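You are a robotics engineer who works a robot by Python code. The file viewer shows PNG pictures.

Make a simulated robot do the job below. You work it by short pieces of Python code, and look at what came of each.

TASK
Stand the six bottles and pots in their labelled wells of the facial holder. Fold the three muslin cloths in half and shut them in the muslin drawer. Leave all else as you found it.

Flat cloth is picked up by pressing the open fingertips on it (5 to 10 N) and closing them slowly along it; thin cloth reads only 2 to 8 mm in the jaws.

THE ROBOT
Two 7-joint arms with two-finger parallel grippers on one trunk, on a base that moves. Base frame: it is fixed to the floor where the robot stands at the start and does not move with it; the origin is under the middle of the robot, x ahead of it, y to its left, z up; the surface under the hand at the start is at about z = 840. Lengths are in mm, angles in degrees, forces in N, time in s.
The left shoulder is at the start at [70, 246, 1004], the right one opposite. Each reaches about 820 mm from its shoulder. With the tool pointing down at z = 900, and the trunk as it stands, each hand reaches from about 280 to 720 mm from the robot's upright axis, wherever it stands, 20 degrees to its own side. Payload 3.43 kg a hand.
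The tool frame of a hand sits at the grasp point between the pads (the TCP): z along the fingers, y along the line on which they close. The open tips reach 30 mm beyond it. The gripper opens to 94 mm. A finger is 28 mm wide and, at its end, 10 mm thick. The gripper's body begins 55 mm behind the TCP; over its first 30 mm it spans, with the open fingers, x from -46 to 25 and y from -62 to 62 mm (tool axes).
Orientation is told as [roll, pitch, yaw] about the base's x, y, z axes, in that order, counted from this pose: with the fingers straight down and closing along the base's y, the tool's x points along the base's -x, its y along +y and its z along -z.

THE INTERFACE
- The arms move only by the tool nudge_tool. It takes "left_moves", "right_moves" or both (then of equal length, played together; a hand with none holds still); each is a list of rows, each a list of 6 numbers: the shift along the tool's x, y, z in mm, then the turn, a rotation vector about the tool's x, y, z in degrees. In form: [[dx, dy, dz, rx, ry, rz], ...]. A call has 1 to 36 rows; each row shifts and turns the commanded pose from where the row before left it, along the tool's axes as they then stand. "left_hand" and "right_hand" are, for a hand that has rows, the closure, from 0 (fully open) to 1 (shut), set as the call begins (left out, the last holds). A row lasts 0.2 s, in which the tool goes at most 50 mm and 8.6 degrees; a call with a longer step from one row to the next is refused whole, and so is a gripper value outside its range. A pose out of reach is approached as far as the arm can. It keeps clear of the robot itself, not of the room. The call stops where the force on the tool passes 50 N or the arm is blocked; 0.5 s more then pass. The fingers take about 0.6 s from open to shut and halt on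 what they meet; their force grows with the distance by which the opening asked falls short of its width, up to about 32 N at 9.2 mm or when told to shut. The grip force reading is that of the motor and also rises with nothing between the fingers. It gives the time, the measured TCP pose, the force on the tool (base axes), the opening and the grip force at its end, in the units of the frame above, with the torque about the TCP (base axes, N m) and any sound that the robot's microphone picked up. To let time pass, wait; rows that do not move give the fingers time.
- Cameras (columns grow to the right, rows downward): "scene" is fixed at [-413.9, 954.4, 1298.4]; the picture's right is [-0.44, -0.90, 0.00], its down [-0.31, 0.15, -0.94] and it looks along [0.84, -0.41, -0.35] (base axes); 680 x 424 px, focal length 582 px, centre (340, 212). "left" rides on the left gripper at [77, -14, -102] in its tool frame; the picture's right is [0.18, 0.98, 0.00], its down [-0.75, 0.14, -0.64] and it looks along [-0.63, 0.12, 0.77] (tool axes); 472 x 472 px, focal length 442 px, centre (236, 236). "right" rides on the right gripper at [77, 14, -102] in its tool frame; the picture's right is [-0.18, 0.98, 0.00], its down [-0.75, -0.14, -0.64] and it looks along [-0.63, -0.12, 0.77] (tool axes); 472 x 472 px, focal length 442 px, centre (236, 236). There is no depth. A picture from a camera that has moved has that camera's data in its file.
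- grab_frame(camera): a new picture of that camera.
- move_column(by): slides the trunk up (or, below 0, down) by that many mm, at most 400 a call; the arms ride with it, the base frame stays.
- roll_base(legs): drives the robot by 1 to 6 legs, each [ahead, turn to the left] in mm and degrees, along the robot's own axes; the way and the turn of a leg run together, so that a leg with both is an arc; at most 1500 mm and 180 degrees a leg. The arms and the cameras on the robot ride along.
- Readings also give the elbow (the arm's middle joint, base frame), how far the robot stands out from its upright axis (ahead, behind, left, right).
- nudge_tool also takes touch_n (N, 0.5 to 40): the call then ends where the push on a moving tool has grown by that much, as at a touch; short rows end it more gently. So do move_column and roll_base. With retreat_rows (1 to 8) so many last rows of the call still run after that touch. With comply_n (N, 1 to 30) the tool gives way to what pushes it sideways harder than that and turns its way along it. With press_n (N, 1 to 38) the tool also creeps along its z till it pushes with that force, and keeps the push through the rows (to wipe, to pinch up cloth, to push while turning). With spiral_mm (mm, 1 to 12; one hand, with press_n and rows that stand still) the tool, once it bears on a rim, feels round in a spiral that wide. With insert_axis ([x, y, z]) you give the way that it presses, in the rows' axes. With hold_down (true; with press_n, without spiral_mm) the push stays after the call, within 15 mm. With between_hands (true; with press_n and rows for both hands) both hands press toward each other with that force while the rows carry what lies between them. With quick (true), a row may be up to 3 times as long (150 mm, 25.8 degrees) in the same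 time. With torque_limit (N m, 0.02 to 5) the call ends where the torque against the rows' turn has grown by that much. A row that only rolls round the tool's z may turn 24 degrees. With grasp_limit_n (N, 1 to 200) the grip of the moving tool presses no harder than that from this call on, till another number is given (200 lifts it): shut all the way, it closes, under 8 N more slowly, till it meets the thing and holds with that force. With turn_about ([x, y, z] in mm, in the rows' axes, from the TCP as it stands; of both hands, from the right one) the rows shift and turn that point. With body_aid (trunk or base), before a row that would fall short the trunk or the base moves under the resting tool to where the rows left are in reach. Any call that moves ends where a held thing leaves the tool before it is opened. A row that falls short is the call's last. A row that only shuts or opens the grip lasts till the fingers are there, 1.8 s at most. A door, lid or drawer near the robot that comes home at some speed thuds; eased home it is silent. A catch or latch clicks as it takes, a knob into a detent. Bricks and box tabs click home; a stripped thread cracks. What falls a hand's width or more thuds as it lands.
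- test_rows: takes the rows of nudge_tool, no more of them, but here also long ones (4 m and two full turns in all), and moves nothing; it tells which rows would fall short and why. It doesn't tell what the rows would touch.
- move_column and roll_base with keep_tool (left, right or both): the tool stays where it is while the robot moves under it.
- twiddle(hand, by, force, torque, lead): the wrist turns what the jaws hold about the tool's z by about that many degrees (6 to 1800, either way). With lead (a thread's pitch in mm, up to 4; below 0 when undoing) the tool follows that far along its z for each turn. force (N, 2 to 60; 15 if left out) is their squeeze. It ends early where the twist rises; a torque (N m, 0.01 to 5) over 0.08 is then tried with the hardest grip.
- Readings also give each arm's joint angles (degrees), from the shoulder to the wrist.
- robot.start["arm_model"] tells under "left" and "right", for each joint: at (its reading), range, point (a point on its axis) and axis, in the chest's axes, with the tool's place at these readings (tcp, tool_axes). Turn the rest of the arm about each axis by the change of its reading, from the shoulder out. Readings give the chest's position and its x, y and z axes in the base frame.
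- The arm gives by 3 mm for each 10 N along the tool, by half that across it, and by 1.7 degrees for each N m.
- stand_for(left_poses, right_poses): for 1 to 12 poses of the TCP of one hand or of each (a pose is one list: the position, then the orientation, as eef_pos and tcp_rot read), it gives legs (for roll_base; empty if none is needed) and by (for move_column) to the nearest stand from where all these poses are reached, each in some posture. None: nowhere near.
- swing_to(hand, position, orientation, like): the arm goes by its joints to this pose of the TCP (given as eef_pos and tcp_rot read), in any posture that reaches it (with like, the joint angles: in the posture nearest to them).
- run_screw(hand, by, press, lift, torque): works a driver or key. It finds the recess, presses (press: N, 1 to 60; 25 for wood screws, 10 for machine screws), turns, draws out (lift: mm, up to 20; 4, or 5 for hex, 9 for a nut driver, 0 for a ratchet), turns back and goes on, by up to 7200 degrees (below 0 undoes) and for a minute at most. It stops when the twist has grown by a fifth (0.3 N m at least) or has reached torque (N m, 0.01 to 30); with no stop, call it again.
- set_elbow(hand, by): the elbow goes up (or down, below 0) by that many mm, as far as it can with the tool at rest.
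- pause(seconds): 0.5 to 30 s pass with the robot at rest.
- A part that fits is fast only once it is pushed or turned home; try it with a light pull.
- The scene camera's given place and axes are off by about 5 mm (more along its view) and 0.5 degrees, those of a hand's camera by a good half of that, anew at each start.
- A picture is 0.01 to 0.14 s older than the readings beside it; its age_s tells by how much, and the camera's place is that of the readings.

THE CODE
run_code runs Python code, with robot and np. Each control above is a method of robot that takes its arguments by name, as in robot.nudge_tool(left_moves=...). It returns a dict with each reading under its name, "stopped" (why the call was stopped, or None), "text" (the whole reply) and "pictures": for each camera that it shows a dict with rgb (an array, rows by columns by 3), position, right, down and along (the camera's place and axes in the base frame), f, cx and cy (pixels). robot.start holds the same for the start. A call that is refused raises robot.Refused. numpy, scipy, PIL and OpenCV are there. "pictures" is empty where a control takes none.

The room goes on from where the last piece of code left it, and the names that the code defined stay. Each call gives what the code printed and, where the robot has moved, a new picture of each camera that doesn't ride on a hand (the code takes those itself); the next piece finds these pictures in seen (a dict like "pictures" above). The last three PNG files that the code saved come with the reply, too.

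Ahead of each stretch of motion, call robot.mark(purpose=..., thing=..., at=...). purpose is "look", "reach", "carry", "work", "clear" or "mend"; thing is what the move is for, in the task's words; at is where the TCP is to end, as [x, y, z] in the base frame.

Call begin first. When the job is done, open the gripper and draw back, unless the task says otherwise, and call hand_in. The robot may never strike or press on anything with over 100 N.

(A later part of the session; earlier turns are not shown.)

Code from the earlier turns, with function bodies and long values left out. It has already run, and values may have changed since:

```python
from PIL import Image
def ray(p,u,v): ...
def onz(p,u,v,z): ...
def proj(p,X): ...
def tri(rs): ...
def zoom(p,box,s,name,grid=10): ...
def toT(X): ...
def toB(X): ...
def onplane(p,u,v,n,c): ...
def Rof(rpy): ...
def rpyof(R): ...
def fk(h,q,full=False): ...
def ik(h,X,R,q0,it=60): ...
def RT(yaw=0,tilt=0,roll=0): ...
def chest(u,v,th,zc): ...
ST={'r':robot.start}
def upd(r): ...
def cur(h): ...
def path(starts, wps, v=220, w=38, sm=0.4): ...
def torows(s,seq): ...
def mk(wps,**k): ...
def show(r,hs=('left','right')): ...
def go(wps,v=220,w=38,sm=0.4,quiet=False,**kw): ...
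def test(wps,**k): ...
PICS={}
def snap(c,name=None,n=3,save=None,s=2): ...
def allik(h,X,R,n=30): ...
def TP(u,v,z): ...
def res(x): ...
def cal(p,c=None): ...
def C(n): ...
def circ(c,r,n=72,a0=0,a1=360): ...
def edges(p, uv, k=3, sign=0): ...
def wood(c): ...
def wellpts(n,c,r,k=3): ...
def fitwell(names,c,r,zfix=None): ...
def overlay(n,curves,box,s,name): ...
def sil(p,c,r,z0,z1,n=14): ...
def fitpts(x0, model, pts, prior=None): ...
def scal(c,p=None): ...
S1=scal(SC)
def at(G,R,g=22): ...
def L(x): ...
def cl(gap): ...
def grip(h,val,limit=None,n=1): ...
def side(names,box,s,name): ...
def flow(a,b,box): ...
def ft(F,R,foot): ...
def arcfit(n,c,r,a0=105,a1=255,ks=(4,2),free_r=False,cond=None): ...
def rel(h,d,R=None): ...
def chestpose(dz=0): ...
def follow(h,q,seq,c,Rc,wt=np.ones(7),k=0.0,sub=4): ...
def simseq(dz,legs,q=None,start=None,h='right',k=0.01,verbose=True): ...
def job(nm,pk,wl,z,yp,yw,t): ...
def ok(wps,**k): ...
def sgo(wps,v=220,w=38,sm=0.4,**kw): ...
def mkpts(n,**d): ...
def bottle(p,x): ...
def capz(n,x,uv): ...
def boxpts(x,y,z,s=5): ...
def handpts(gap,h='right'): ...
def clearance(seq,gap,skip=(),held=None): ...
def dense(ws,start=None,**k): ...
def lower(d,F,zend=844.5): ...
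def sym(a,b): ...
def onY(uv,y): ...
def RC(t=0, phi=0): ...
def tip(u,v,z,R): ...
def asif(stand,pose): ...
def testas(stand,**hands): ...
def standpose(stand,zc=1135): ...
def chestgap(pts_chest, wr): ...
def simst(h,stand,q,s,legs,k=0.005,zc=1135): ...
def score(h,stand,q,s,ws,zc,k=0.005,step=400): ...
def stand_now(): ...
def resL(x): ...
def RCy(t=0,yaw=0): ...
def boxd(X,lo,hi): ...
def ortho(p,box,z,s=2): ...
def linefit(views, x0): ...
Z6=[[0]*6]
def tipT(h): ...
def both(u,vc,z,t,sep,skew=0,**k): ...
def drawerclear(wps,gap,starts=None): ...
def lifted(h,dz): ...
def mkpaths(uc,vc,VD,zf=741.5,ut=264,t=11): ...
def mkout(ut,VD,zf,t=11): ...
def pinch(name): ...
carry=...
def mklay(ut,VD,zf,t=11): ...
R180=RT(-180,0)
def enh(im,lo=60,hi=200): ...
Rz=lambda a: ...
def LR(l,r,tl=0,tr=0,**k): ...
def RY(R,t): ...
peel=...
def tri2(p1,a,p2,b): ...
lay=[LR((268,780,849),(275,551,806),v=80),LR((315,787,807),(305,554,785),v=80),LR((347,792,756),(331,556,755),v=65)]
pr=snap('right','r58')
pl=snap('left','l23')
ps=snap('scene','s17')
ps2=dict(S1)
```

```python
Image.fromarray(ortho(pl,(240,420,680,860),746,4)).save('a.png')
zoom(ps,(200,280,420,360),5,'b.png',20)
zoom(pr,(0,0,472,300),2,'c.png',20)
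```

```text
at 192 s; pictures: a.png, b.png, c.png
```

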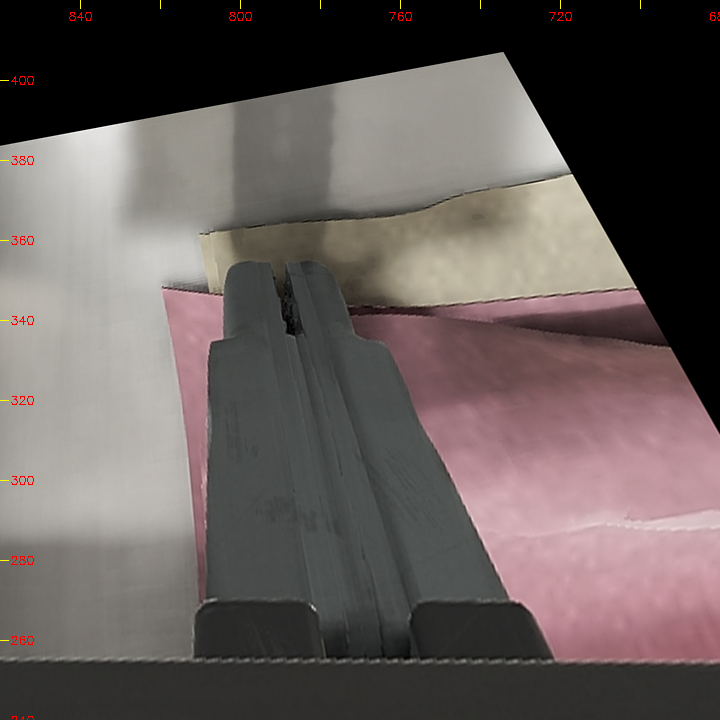

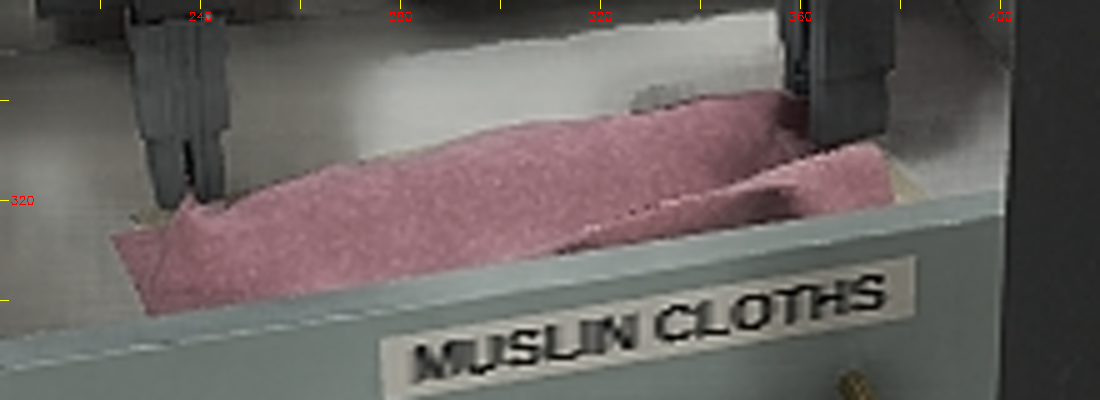

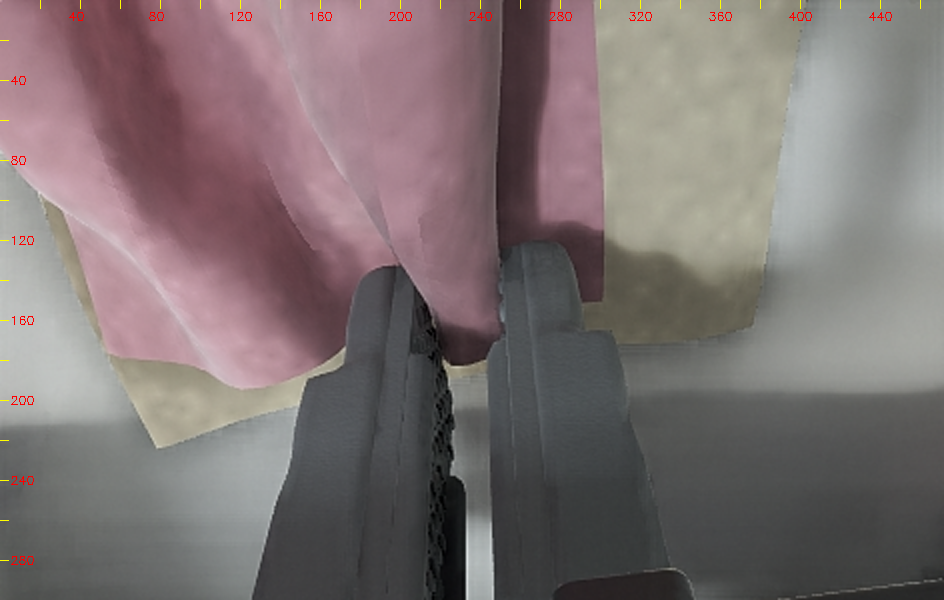

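```python
robot.mark(purpose='mend',thing='pink muslin cloth',at=L(tip(354,792,753,R180)[0]))
sgo([LR((354,792,753),(329,556,753),v=30)])
robot.mark(purpose='clear',thing='pink muslin cloth',at=L(tip(345,785,880,R180)[0]))
r=upd(robot.nudge_tool(left_moves=Z6*2,right_moves=Z6*2,left_hand=cl(26),right_hand=cl(42)));show(r)
pr=snap('right','r59');pl=snap('left','l24')
Image.fromarray(np.hstack([pl['rgb'],pr['rgb']])).save('a.png')
sgo([LR((354,792,790),(329,552,790),v=90),LR((335,785,885),(325,545,885),v=170)])
pr=snap('right','r60');pl=snap('left','l25')
ps=snap('scene','s18');ps2=dict(S1);ps2['rgb']=ps['rgb']
box=(190,420,480,860)
Image.fromarray(np.hstack([ortho(pl,(190,420,640,860),747,3),ortho(pr,(190,420,480,640),747,3)])).save('b.png')
Image.fromarray(ortho(ps2,(170,450,460,880),747,2.5)).save('c.png')
```

```text
t 193.0 stopped: None | base [70.5, 576.8, -7.2] chest z 1254.8
  left T [353.4 791.8 782.6] rot [ -0.4  -0.3 170.1] F [-0.2 -1.8  0.9] gap 1.9 grip 19.9 q [ 92.  32.  36. 103. -93. -46. -93.] elbow [ 275.  980. 1238.]
  right T [329.7 556.1 783.2] rot [  0.3   0.  -92.5] F [ 0.1  2.7 -0.1] gap 11.8 grip 17.8 q [ 51.  27.  84.  99.  24.  89. -41.] elbow [ 264.  244. 1081.]
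  > left joints allow a turn about the tool's z of: [80.0, -260.0]
  > right joints allow a turn about the tool's z of: [270.0, -170.0]
t 194.0 stopped: None | base [70.5, 576.8, -7.2] chest z 1254.8
  left T [353.8 792.5 782.9] rot [ -0.4  -0.3 170.1] F [0.2 0.5 0. ] gap 25.9 grip 0.1 q [ 92.  32.  36. 103. -92. -46. -93.] elbow [ 275.  980. 1239.]
  right T [328.9 555.5 782.9] rot [  0.1  -0.5 -92.5] F [0.1 0.4 0.1] gap 41.8 grip 0.1 q [ 51.  26.  84.  99.  24.  89. -41.] elbow [ 265.  245. 1081.]
  > left joints allow a turn about the tool's z of: [80.0, -260.0]
  > right joints allow a turn about the tool's z of: [270.0, -170.0]
t 195.9 stopped: None | base [70.5, 576.8, -7.2] chest z 1255.0
  left T [334.7 784.6 914.6] rot [ -0.2   0.2 170. ] F [0.1 0.5 0.1] gap 25.9 grip 0.1 q [114.  40.  35. 124. -81. -57. -90.] elbow [ 238. 1015. 1328.]
  right T [325.  544.  914.7] rot [ -0.1   0.2 -92.1] F [ 0.   0.5 -0.1] gap 41.8 grip 0.0 q [ 64.  34.  88. 118.  31. 103. -42.] elbow [ 287.  212. 1143.]
  > left joints allow a turn about the tool's z of: [80.0, -360.0]
  > right joints allow a turn about the tool's z of: [290.0, -150.0]
at 196 s; pictures: scene, a.png, b.png, c.png
```

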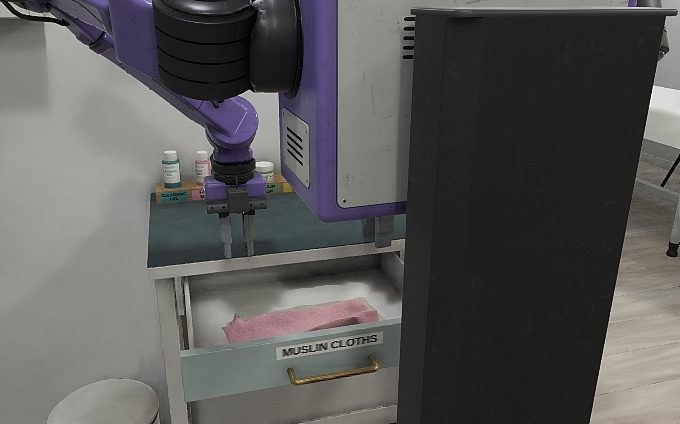

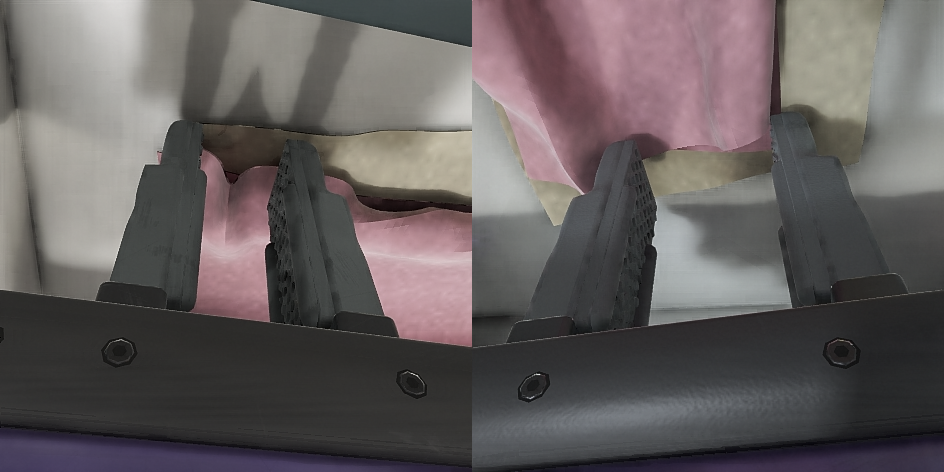

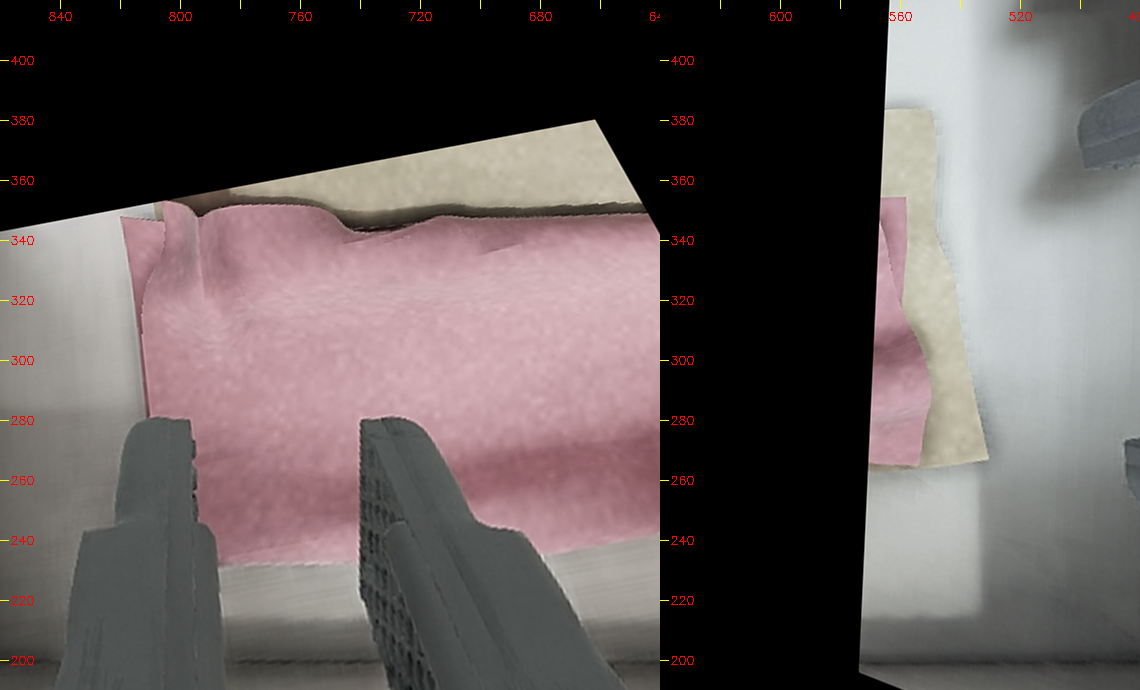

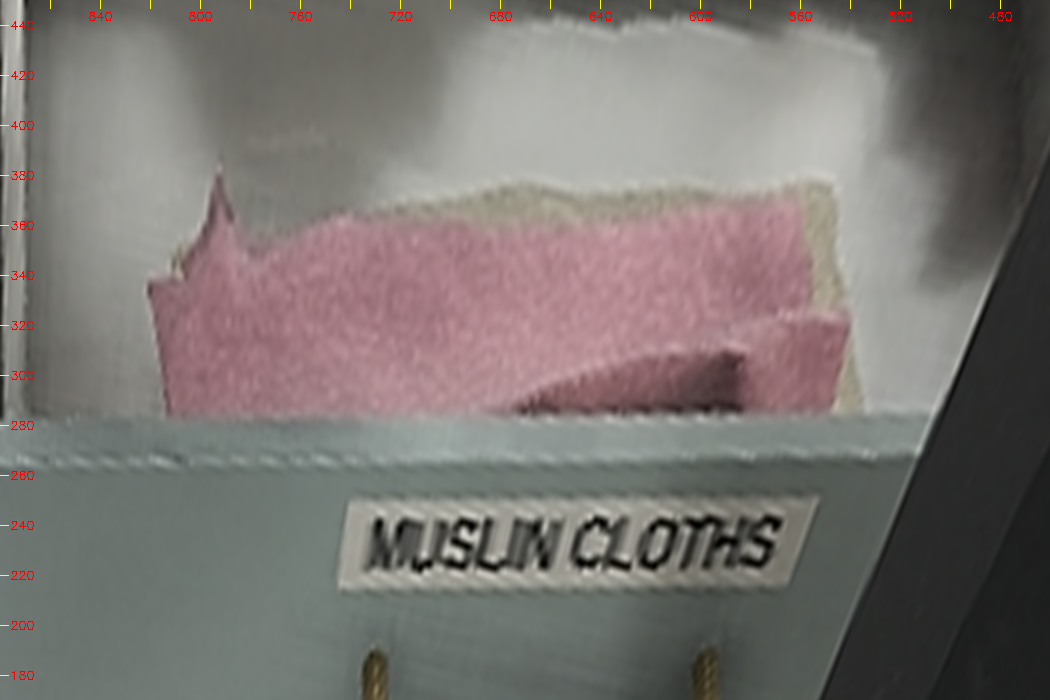

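```python
S0=stand_now();print(S0)
def after(S,a,t):
    th=np.radians(S[2]);tt=np.radians(t);r=a/tt
    dx,dy=r*np.sin(tt),r*(1-np.cos(tt))
    return (S[0]+dx*np.cos(th)-dy*np.sin(th),S[1]+dx*np.sin(th)+dy*np.cos(th),S[2]+t)
def xfer(pose,Sa,Sb):
    # pose held at stand Sa -> same robot-relative pose at stand Sb
    p,R=pose;d=Sb[2]-Sa[2];q=toT(p)-[Sa[0],Sa[1],0]
    return (toB(Rz(d)@q+[Sb[0],Sb[1],0]),Rz(d)@R)
SC=after(S0,117,-27);print(SC)
hov=dict(left=tip(565,263,962,RC()),right=tip(564,38,962,RC()))
pre={h:xfer(hov[h],SC,S0) for h in hov}
for h in pre: print(h,toT(pre[h][0]).round())
def Ryaw(a): return RT(a,0)
wps=[dict(left=tip(400,700,945,Ryaw(-140)),right=tip(440,470,945,Ryaw(-75))),dict(left=pre['left'],right=pre['right'])]
print(ok(wps))
for h in ('left','right'):
    q=np.array(ST['r'][h+'_joint angles'],float)
    q,s=simst(h,S0,q,cur(h),[('pre',[w[h] for w in wps])],zc=1255)
    low=(hov[h][0]-[0,0,0],hov[h][1])
    q,s=simst(h,SC,q,hov[h],[('dn',[(hov[h][0]-[0,0,10],hov[h][1])])],zc=1255)
```

```text
(np.float64(-31.64778761943539), np.float64(580.2300470837365), np.float64(2.8904940304480062))
(np.float64(82.29096017029791), np.float64(558.8874237121992), np.float64(-24.109505969551993))
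left [533. 536. 992.]
right [634. 335. 992.]
True
  pre     [104 -15  44  50 -22 -77   5] margin j2 8 elbow zmin 1302 [ 301.  747. 1302.] err 0.0 dq 8 body 139
  dn      [103 -15  44  49 -23 -77   5] margin j2 8 elbow zmin 1295 [ 455.  556. 1295.] err 0.0 dq 1 body 139
  pre     [  84   31   88   52   59   99 -124] margin j4 27 elbow zmin 1149 [ 319.  228. 1226.] err 0.0 dq 12 body 144
  dn      [  83   30   87   51   60   98 -123] margin j7 48 elbow zmin 1222 [ 236.   88. 1222.] err 0.0 dq 1 body 244
at 196 s; pictures: scene
```

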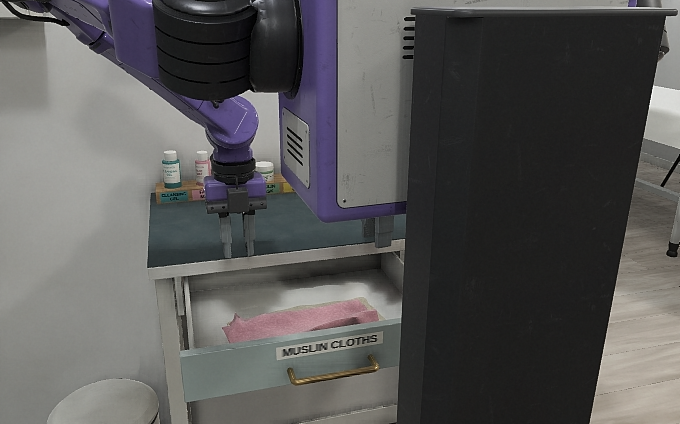

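```python
zoom(robot.start['pictures']['scene'],(0,0,680,424),2,'a.png',20)
def onv(p,x,y,v):
    o,d=ray(p,x,y);o=toT(o);d=toT(d);return o+d*(v-o[1])/d[1]
for v in (660,685,710): print(onv(ps2,322,221,v).round(),onv(ps2,281,175,v).round())
Image.fromarray(np.hstack([PICS[n]['rgb'] for n in ['l0','r0','r1']])).save('b.png')
```

```text
[254. 660. 963.] [613. 660. 933.]
[ 154.  685. 1003.] [469. 685. 977.]
[  54.  710. 1043.] [ 326.  710. 1020.]
at 196 s; pictures: a.png, b.png
```

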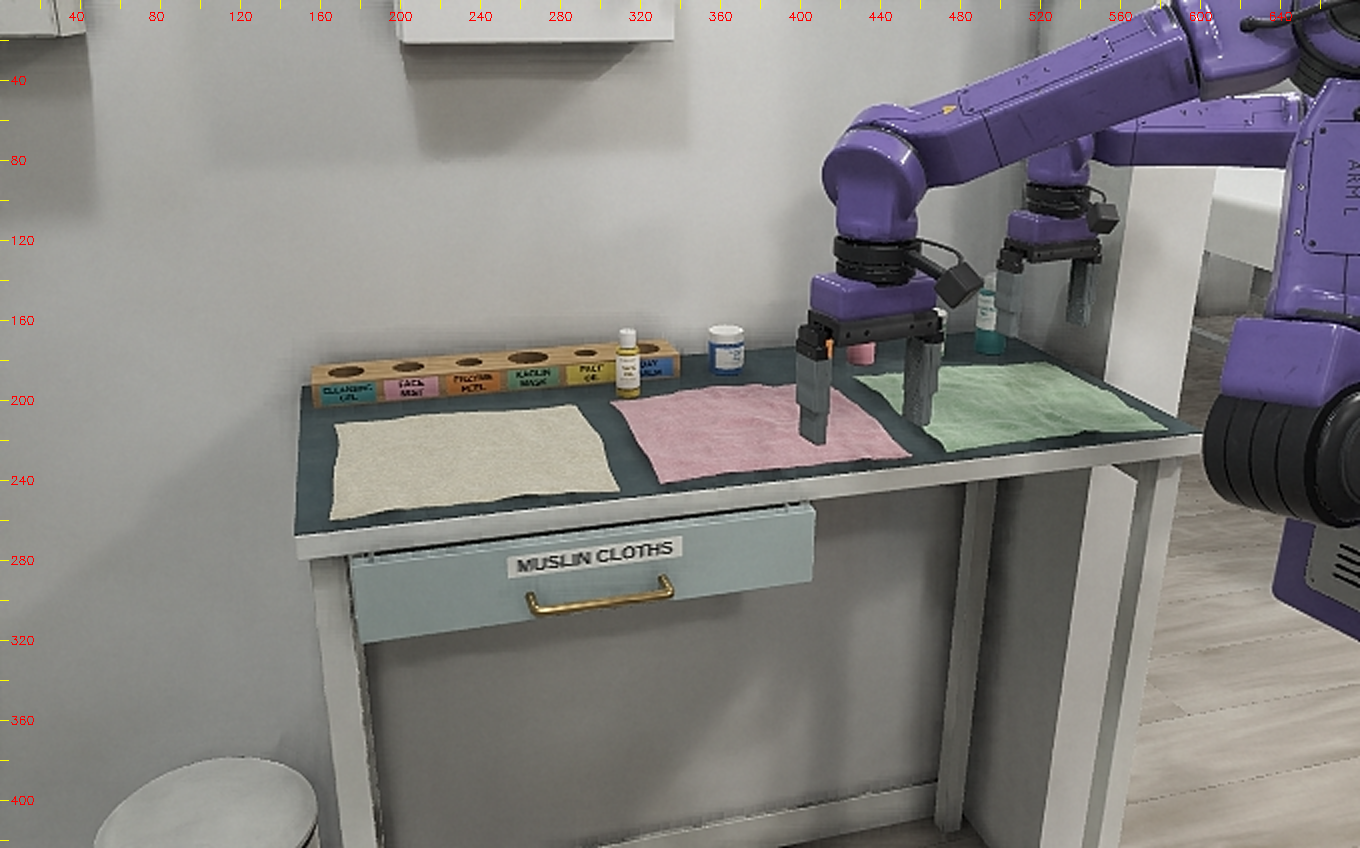

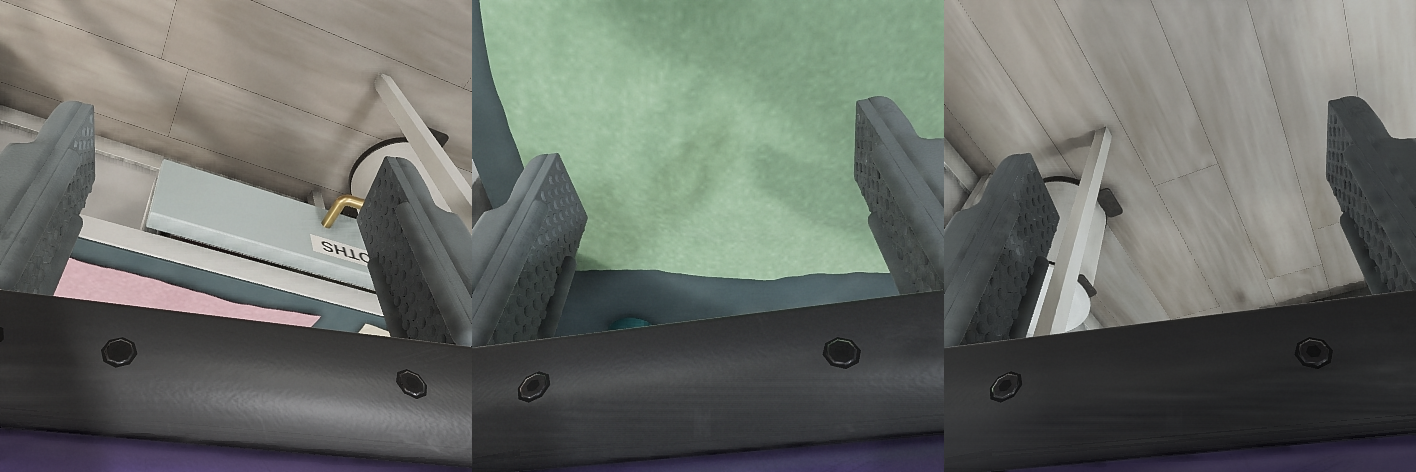

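```python
hov=dict(left=tip(565,285,968,RC()),right=tip(564,72,968,RC()))
pre={h:xfer(hov[h],SC,S0) for h in hov}
wps=[dict(left=tip(400,705,948,Ryaw(-138)),right=tip(440,480,948,Ryaw(-75))),dict(left=pre['left'],right=pre['right'])]
robot.mark(purpose='reach',thing='green muslin cloth',at=L(hov['left'][0]-[0,0,125]))
sgo(wps,left_hand=cl(45),right_hand=cl(45))
r=upd(robot.roll_base(legs=[[117,-27]]));show(r)
print(stand_now(),tipT('left'),tipT('right'))
pr=snap('right','r61');pl=snap('left','l26')
Image.fromarray(np.hstack([pl['rgb'],pr['rgb']])).save('a.png')
box=(400,730,-60,330)
Image.fromarray(np.hstack([ortho(pl,(400,730,100,340),842,2.5),ortho(pr,(400,730,-80,140),842,2.5)])).save('b.png')
```

```text
t 200.0 stopped: None | base [70.5, 576.8, -7.2] chest z 1255.5
  left T [521.7 554.8 998.5] rot [ -0.2   0.1 -73.5] F [-0.2  0.4  0.2] gap 44.9 grip 0.1 q [109. -12.  43.  60. -22. -73.   4.] elbow [ 301.  765. 1327.]
  right T [619.  365.6 998.5] rot [  0.1   0.3 -73.2] F [0.2 0.7 0. ] gap 44.6 grip 0.0 q [  83.   32.   91.   59.   55.  102. -118.] elbow [ 317.  224. 1223.]
  > left joints allow a turn about the tool's z of: [200.0, -90.0]
  > right joints allow a turn about the tool's z of: [310.0, -50.0]
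t 202.6 stopped: None | base [177.6, 536.3, -33.3] chest z 1255.5
  left T [566.7 292.2 998.3] rot [ -0.2  -0.2 -99.8] F [0.7 0.4 0.4] gap 44.9 grip 0.1 q [110. -11.  43.  60. -22. -72.   4.] elbow [ 462.  580. 1328.]
  right T [570.   79.4 997.5] rot [  0.2   0.1 -99.5] F [-0.4  0.3  0.8] gap 44.6 grip 0.1 q [  83.   32.   91.   59.   55.  102. -118.] elbow [ 235.   87. 1223.]
(np.float64(80.89135466192458), np.float64(559.1207729470966), np.float64(-23.20950596955199)) [566.56609567 292.09701097 968.30036554] [570.11059146  79.44855221 967.50022846]
at 203 s; pictures: scene, a.png, b.png
```

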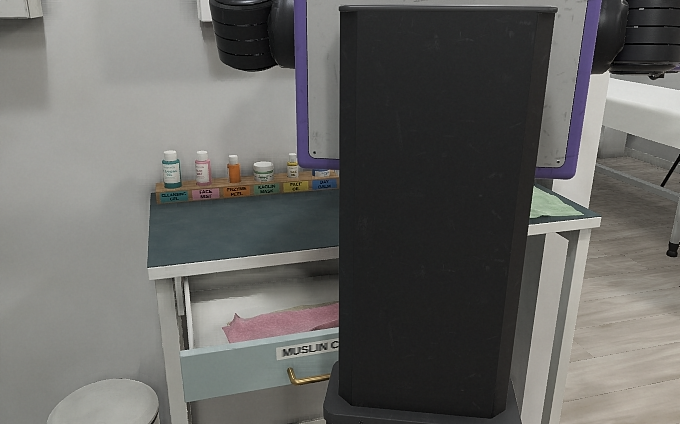

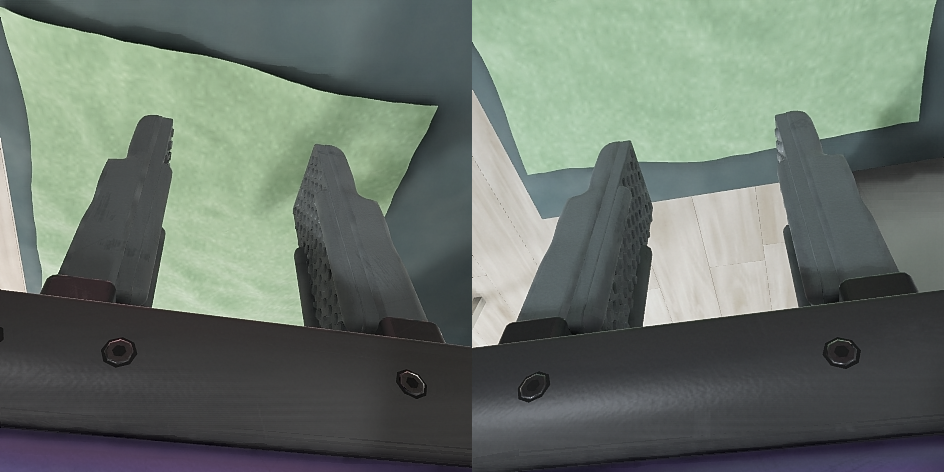

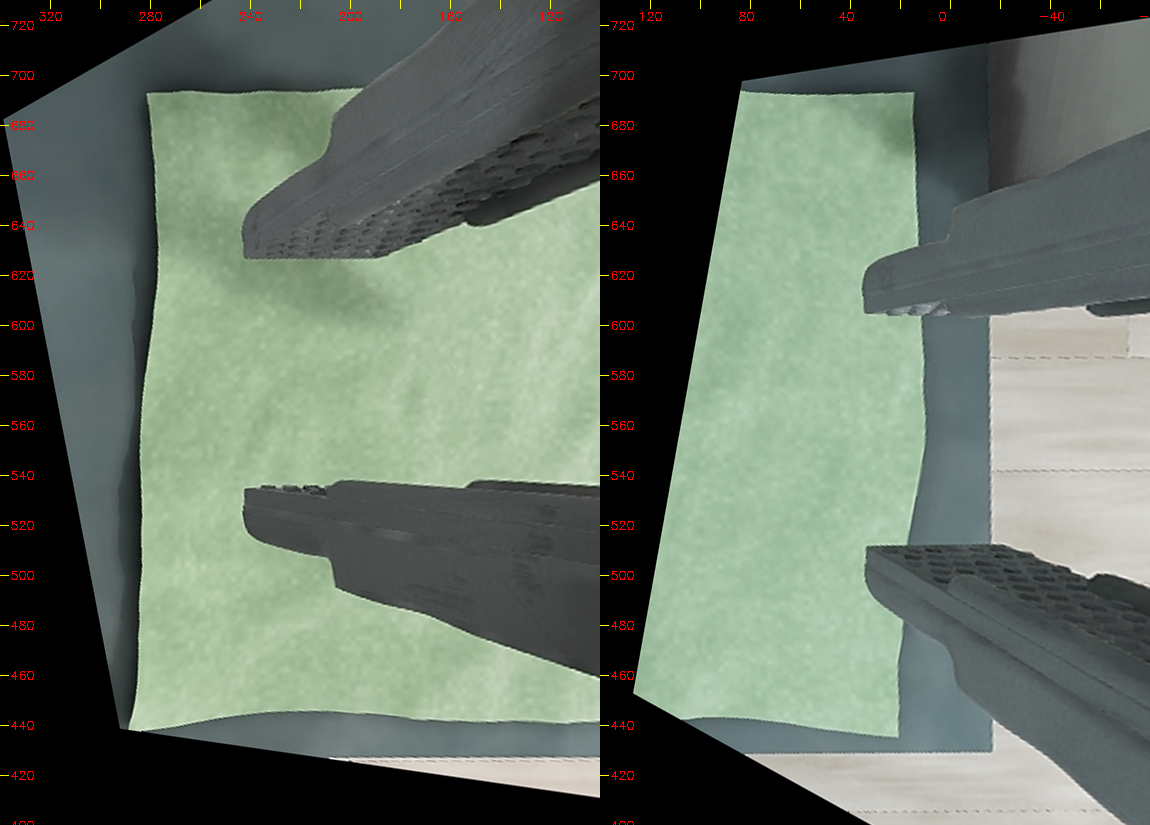

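```python
w=[dict(left=tip(566.5,262,962,RC()),right=tip(565.5,38,962,RC()),v=80)]
robot.mark(purpose='reach',thing='green muslin cloth',at=L(tip(566.5,262,848,RC())[0]))
sgo(w)
print(tipT('left'),tipT('right'))
pr=snap('right','r62');pl=snap('left','l27')
Image.fromarray(np.hstack([pl['rgb'],pr['rgb']])).save('a.png')
Image.fromarray(np.hstack([ortho(pl,(400,730,100,340),842,2.5),ortho(pr,(400,730,-80,140),842,2.5)])).save('b.png')
```

```text
t 204.1 stopped: None | base [177.6, 536.3, -33.3] chest z 1255.5
  left T [566.5 262.2 991.9] rot [ -0.2  -0.1 -99.8] F [0.5 0.8 0.3] gap 44.9 grip 0.1 q [104. -17.  43.  47. -19. -78.   3.] elbow [ 447.  555. 1298.]
  right T [565.6  38.5 992.2] rot [  0.1   0.1 -99.9] F [0.5 0.4 0.1] gap 44.6 grip 0.1 q [  83.   32.   91.   52.   56.  100. -124.] elbow [ 235.   87. 1222.]
  > left joints allow a turn about the tool's z of: [190.0, -70.0]
  > right joints allow a turn about the tool's z of: [320.0, -50.0]
[566.41785583 262.15956968 961.90022846] [565.65701524  38.54378654 962.20009139]
at 204 s; pictures: scene, a.png, b.png
```

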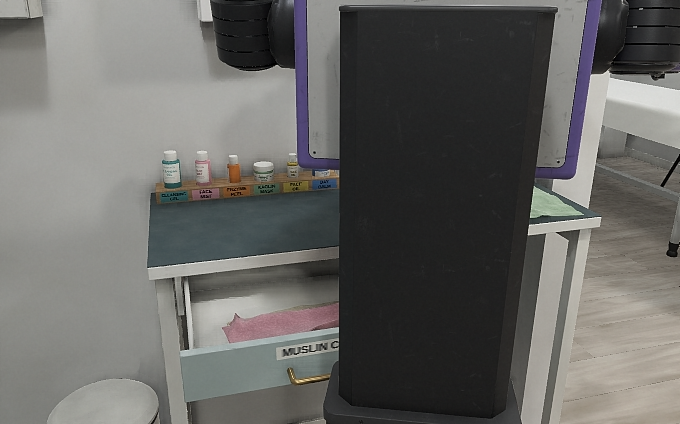

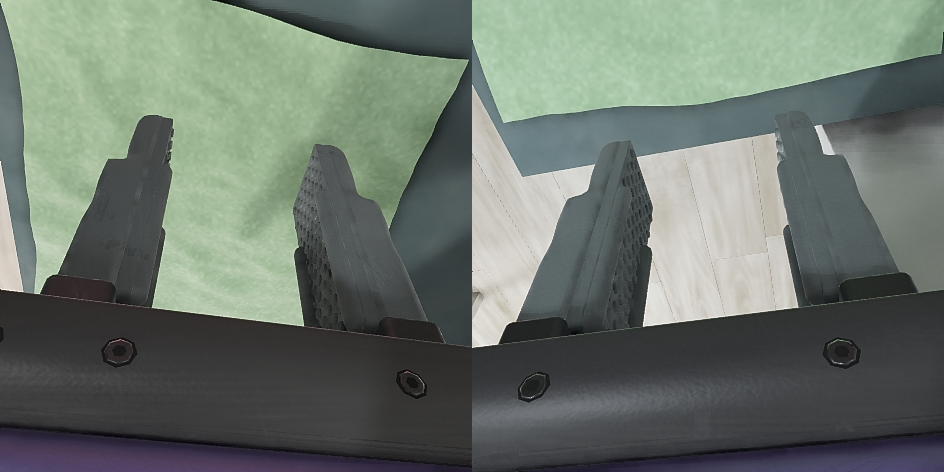

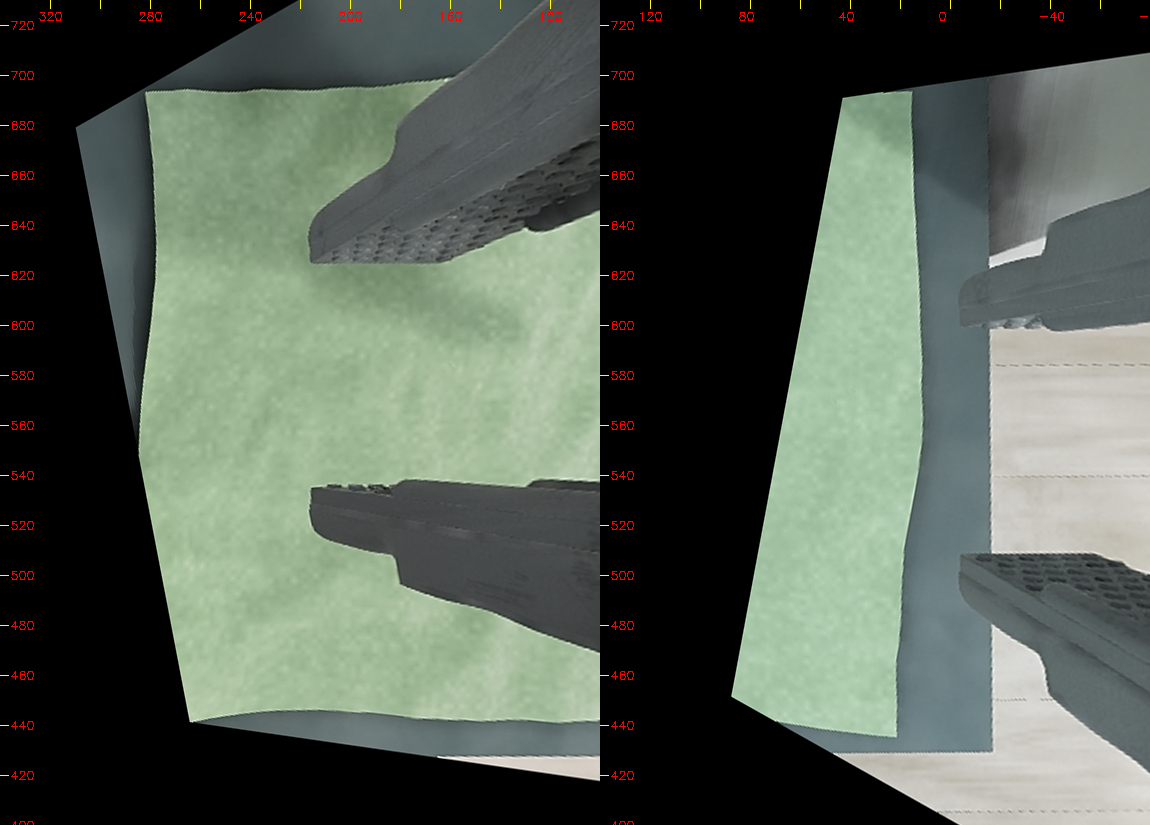

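```python
r=upd(robot.move_column(by=-114));show(r)
print(tipT('left'),tipT('right'))
assert abs(tipT('left')[2]-848)<4 and abs(tipT('left')[0]-566.5)<3 and abs(tipT('right')[0]-565.5)<3
robot.mark(purpose='work',thing='green muslin cloth',at=L(cur('left')[0]-[0,0,6]))
r=upd(robot.nudge_tool(left_moves=Z6*5,right_moves=Z6*5,press_n=8));show(r)
assert r['left_force'][2]>4 and r['right_force'][2]>4
pr0=snap('right','r63');pl0=snap('left','l28')
r=upd(robot.nudge_tool(left_moves=Z6*6,right_moves=Z6*6,press_n=8,left_hand=1.0,right_hand=1.0,grasp_limit_n=22));show(r)
print(tipT('left'),tipT('right'))
pr=snap('right','r64');pl=snap('left','l29')
Image.fromarray(np.vstack([np.hstack([pl0['rgb'],pr0['rgb']]),np.hstack([pl['rgb'],pr['rgb']])])).save('a.png')
ps=snap('scene','s19');zoom(ps,(500,150,640,250),6,'b.png',20)
```

```text
t 206.2 stopped: None | base [177.6, 536.3, -33.3] chest z 1142.0
  left T [566.  261.9 878.8] rot [ -0.1  -0.2 -99.8] F [0.6 0.4 0.8] gap 44.9 grip 0.1 q [103. -17.  43.  47. -20. -78.   4.] elbow [ 447.  555. 1184.]
  right T [565.5  37.9 879.5] rot [  0.2   0.1 -99.9] F [0.6 0.7 0.3] gap 44.6 grip 0.0 q [  82.   32.   91.   52.   55.  101. -125.] elbow [ 235.   87. 1107.]
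[565.91480164 261.80544748 848.80022846] [565.61759022  37.91820035 849.50022846]
t 207.8 stopped: None | base [177.6, 536.2, -33.3] chest z 1142.2
  left T [566.4 262.7 870.6] rot [  0.   -0.1 -99.9] F [ 1.2 -1.8 10.5] gap 44.9 grip 0.4 q [102. -18.  42.  46. -20. -78.   3.] elbow [ 446.  553. 1177.]
  right T [565.3  38.2 870.5] rot [   0.1   -0.2 -100. ] F [ 2.1 -0.9  8.4] gap 44.6 grip 0.0 q [  81.   31.   91.   50.   56.  100. -124.] elbow [ 237.   89. 1103.]
  > left joints allow a turn about the tool's z of: [190.0, -70.0]
  > right joints allow a turn about the tool's z of: [310.0, -50.0]
t 210.7 stopped: None | base [177.6, 536.3, -33.3] chest z 1142.1
  left T [565.3 262.1 870.7] rot [   0.    -0.1 -100. ] F [-1.1 -2.4  7.7] gap 1.9 grip 19.1 q [102. -18.  42.  46. -20. -78.   3.] elbow [ 446.  552. 1176.]
  right T [565.4  40.4 870.8] rot [ 3.000e-01  1.000e-01 -1.001e+02] F [1.9 3.1 9.5] gap 2.2 grip 19.8 q [  81.   31.   91.   51.   56.   99. -124.] elbow [ 236.   89. 1103.]
  > left joints allow a turn about the tool's z of: [190.0, -70.0]
  > right joints allow a turn about the tool's z of: [310.0, -50.0]
[565.32343221 262.04830885 840.70004569] [565.52748415  40.43171769 840.80045692]
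at 211 s; pictures: scene, a.png, b.png
```

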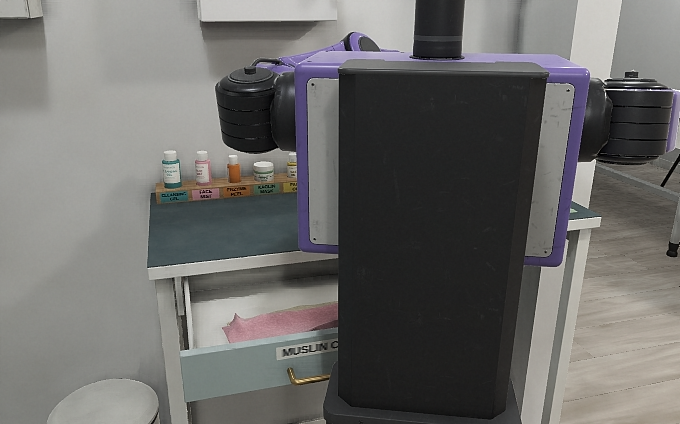

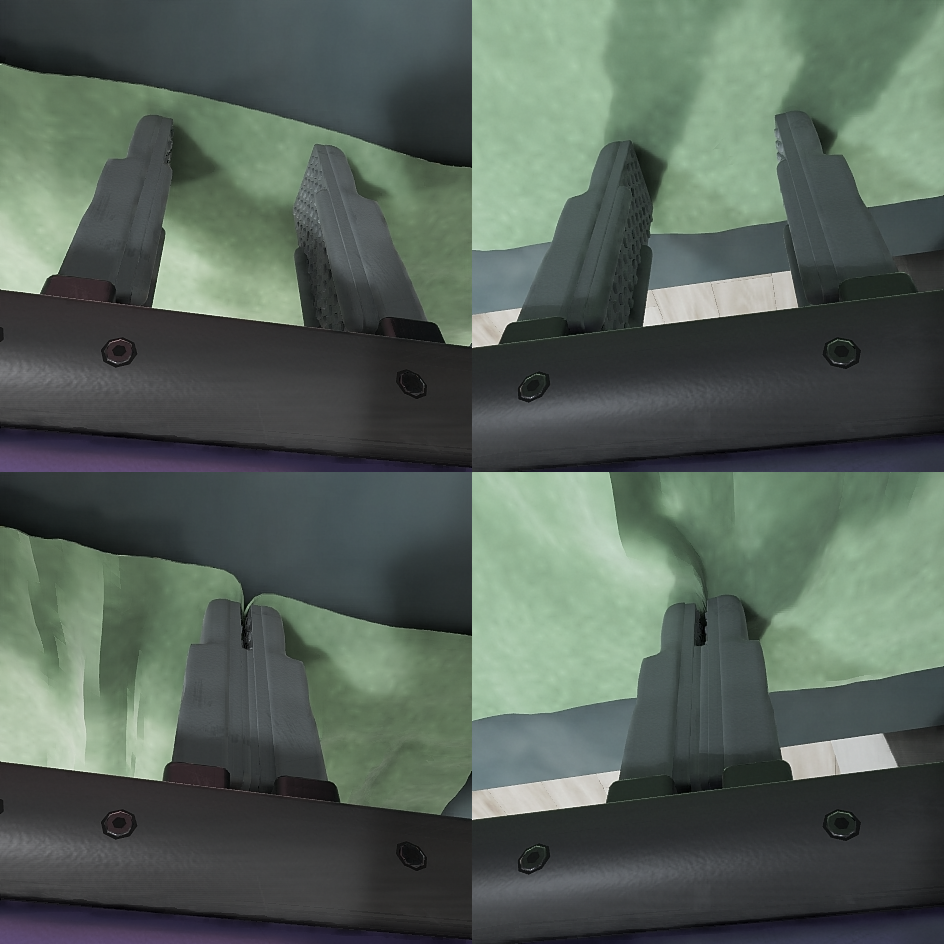

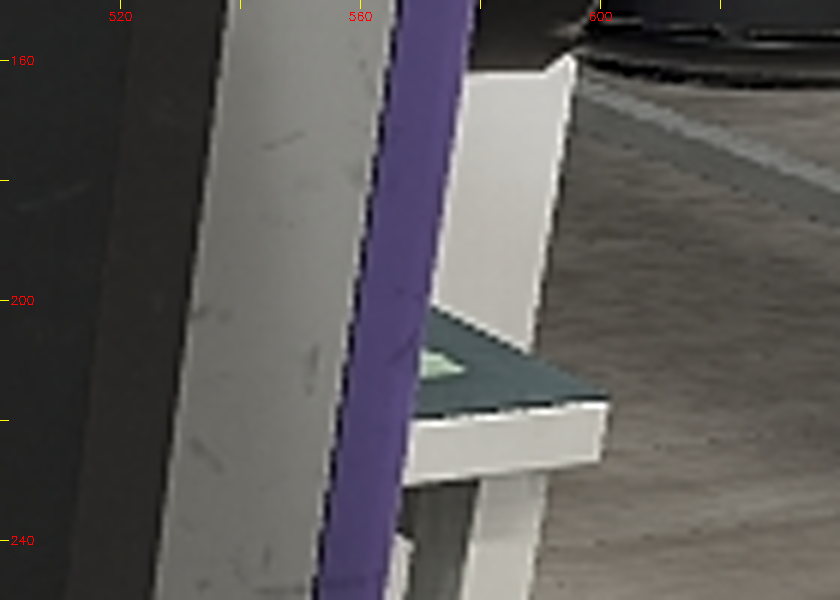

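```python
print('near right corner',toT(onz(ps2,577.5,211.3,842)).round(), 'before', toT(onz(ps2,583.5,214,842)).round())
print('far edge pt',toT(onz(pl,470,304,842)).round(),toT(onz(pl,440,340,842)).round())
a,b=tipT('left'),tipT('right');sep=a[1]-b[1];uc=(a[0]+b[0])/2;vc=(a[1]+b[1])/2;print(sep,uc,vc)
robot.mark(purpose='carry',thing='green muslin cloth',at=L(tip(275,660+sep/2,760,RC())[0]))
r=upd(robot.move_column(by=115));show(r)
print(tipT('left'),tipT('right'))
pr=snap('right','r65');pl=snap('left','l30')
Image.fromarray(np.hstack([pl['rgb'],pr['rgb']])).save('a.png')
ps=snap('scene','s20');zoom(ps,(480,130,640,250),6,'b.png',20)
Image.fromarray(np.hstack([PICS[n]['rgb'] for n in ['l17','r46']])).save('c.png')
print([ (n,toT(PICS[n]['tool'][0]).round()) for n in ['l9','l10','l11','l12','l13','l14','l15','l16','l17']])
```

```text
near right corner [462.  17. 842.] before [444.  15. 842.]
far edge pt [679. 212. 842.] [678. 186. 842.]
221.6165911608128 565.4254581806339 151.24001326696091
t 212.8 stopped: None | base [177.6, 536.3, -33.3] chest z 1256.7
  left T [566.  261.7 980.5] rot [   0.    -0.3 -100. ] F [ 0.3 -2.9 -0.5] gap 1.9 grip 20.4 q [102. -18.  42.  46. -20. -76.   3.] elbow [ 447.  553. 1291.]
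  right T [565.5  38.9 978.9] rot [-1.000e-01  1.000e-01 -1.001e+02] F [ 0.6  3.8 -0.2] gap 2.2 grip 19.2 q [  81.   31.   92.   51.   55.   99. -124.] elbow [ 237.   89. 1215.]
[566.00191865 261.55644581 950.50041123] [565.48239724  38.93743434 948.90009139]
[('l9', array([562., 881., 877.])), ('l10', array([561., 881., 871.])), ('l11', array([561., 881., 981.])), ('l12', array([257., 772., 780.])), ('l13', array([257., 772., 780.])), ('l14', array([334., 771., 936.])), ('l15', array([563., 572., 991.])), ('l16', array([560., 572., 871.])), ('l17', array([562., 572., 982.]))]
at 214 s; pictures: scene, a.png, b.png, c.png
```

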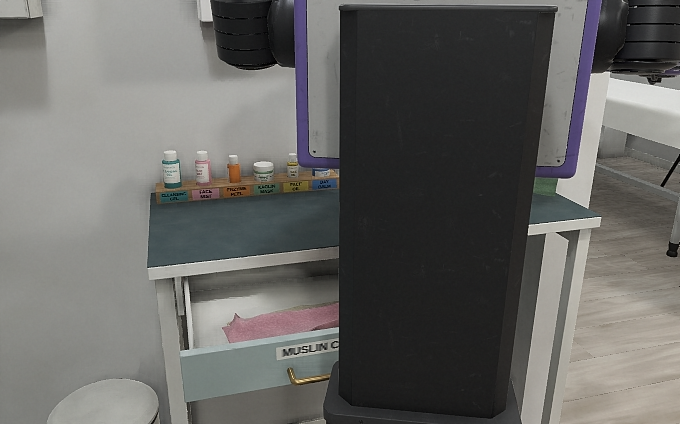

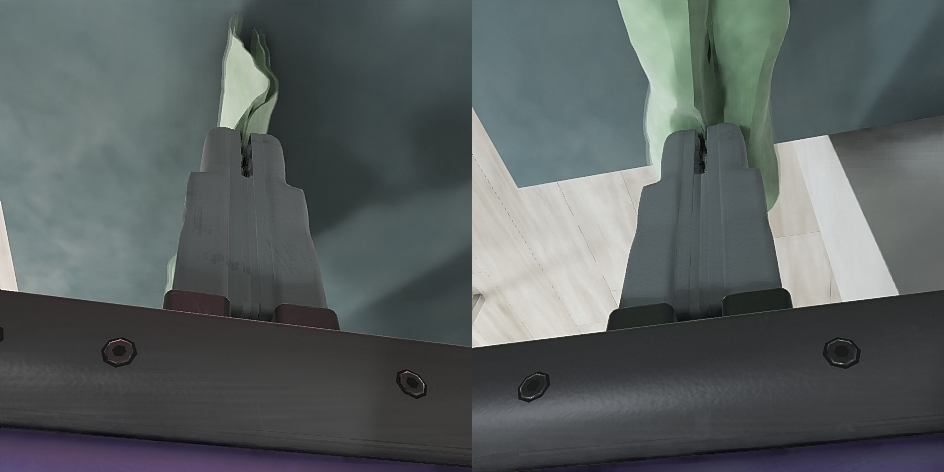

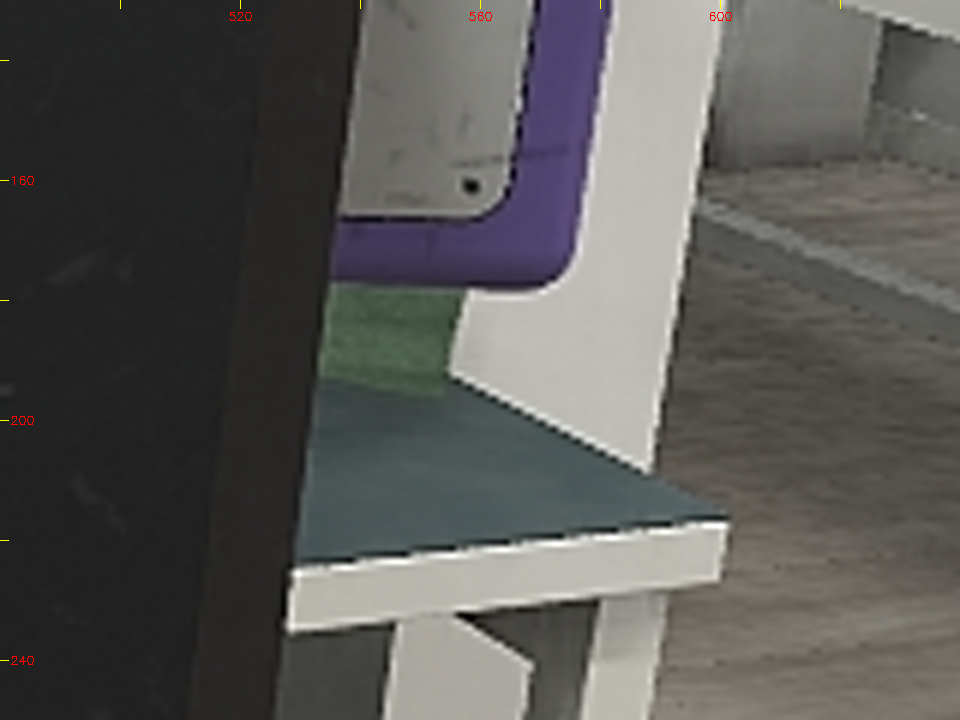

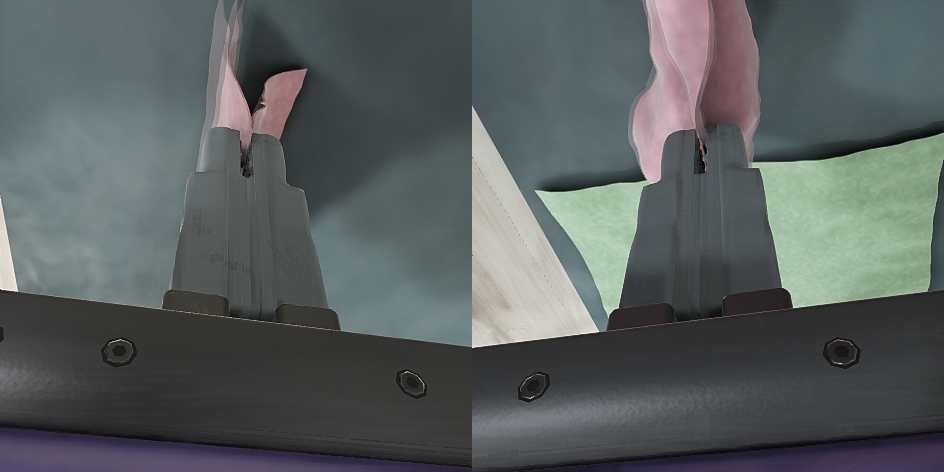

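```python
sep=220;VD=676
w=[both(560,153,976,0,sep,v=70)]
sgo(w)
r=upd(robot.roll_base(legs=[[-117,26]]));show(r)
S=stand_now();a,b=tipT('left'),tipT('right');print(S,a,b)
def pair(u,v,z,yaw,sep=220,**k):
    d=Rz(yaw)@np.array([0,sep/2,0]);R=Rz(yaw)@RC()
    return dict(left=tip(u+d[0],v+d[1],z,R),right=tip(u-d[0],v-d[1],z,R),**k)
m=(a+b)/2;yaw=np.degrees(np.arctan2(-(a-b)[0],(a-b)[1]));print(m,yaw)
carry=[pair(m[0]+(402-m[0])*f,m[1]+(VD-12-m[1])*f,976,yaw*(1-f),v=150) for f in (0.25,0.5,0.75,1.0)]+[both(390,VD,945,0,sep,-1,v=110),both(390,VD,895,0,sep,-1,v=110)]
print(ok(carry),drawerclear(carry,2))
for h in ('left','right'):
    q=np.array(ST['r'][h+'_joint angles'],float)
    q,s=simst(h,S,q,cur(h),[('carry',[w[h] for w in carry]),('lay',[w[h] for w in mklay(260,VD,748)])],zc=1256)
pr=snap('right','r66');pl=snap('left','l31')
Image.fromarray(np.hstack([pl['rgb'],pr['rgb']])).save('a.png')
```

```text
t 216.0 stopped: None | base [177.6, 536.3, -33.3] chest z 1256.7
  left T [ 560.   263.2 1006.9] rot [ 1.000e-01  1.000e-01 -1.001e+02] F [ 0.7 -1.6 -0.4] gap 1.9 grip 20.0 q [106. -17.  43.  50. -19. -78.   4.] elbow [ 446.  557. 1313.]
  right T [ 559.9   42.6 1006.4] rot [-1.000e-01 -1.000e-01 -1.001e+02] F [0.4 1.9 0. ] gap 2.2 grip 19.9 q [  84.   34.   91.   56.   55.  102. -123.] elbow [ 228.   79. 1229.]
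  > left joints allow a turn about the tool's z of: [190.0, -60.0]
  > right joints allow a turn about the tool's z of: [320.0, -50.0]
t 218.2 stopped: None | base [66.7, 576.3, -7.3] chest z 1256.7
  left T [ 524.6  526.7 1006.9] rot [  0.1   0.  -74. ] F [ 1.3 -1.7  0. ] gap 1.9 grip 19.6 q [106. -17.  43.  50. -19. -78.   4.] elbow [ 294.  740. 1313.]
  right T [ 622.2  328.2 1007.6] rot [ -0.1  -0.1 -74.1] F [-0.8  2.8  0. ] gap 2.2 grip 19.5 q [  84.   34.   91.   56.   55.  102. -123.] elbow [ 308.  215. 1229.]
(np.float64(-35.30140852136682), np.float64(579.0720080926097), np.float64(2.7904940304480066)) [524.68850153 526.68831051 976.90004569] [622.1999046  328.12213533 977.60009139]
[573.44420306 427.40522292 977.25006854] 26.15462121008206
Traceback (most recent call last):
  File "code111", line 10, in <module>
    carry=[pair(m[0]+(402-m[0])*f,m[1]+(VD-12-m[1])*f,976,yaw*(1-f),v=150) for f in (0.25,0.5,0.75,1.0)]+[both(390,VD,945,0,sep,-1,v=110),both(390,VD,895,0,sep,-1,v=110)]
           ~~~~^^^^^^^^^^^^^^^^^^^^^^^^^^^^^^^^^^^^^^^^^^^^^^^^^^^^^^^^^^^
TypeError: pair() got multiple values for argument 'v'
at 218 s; pictures: scene
```

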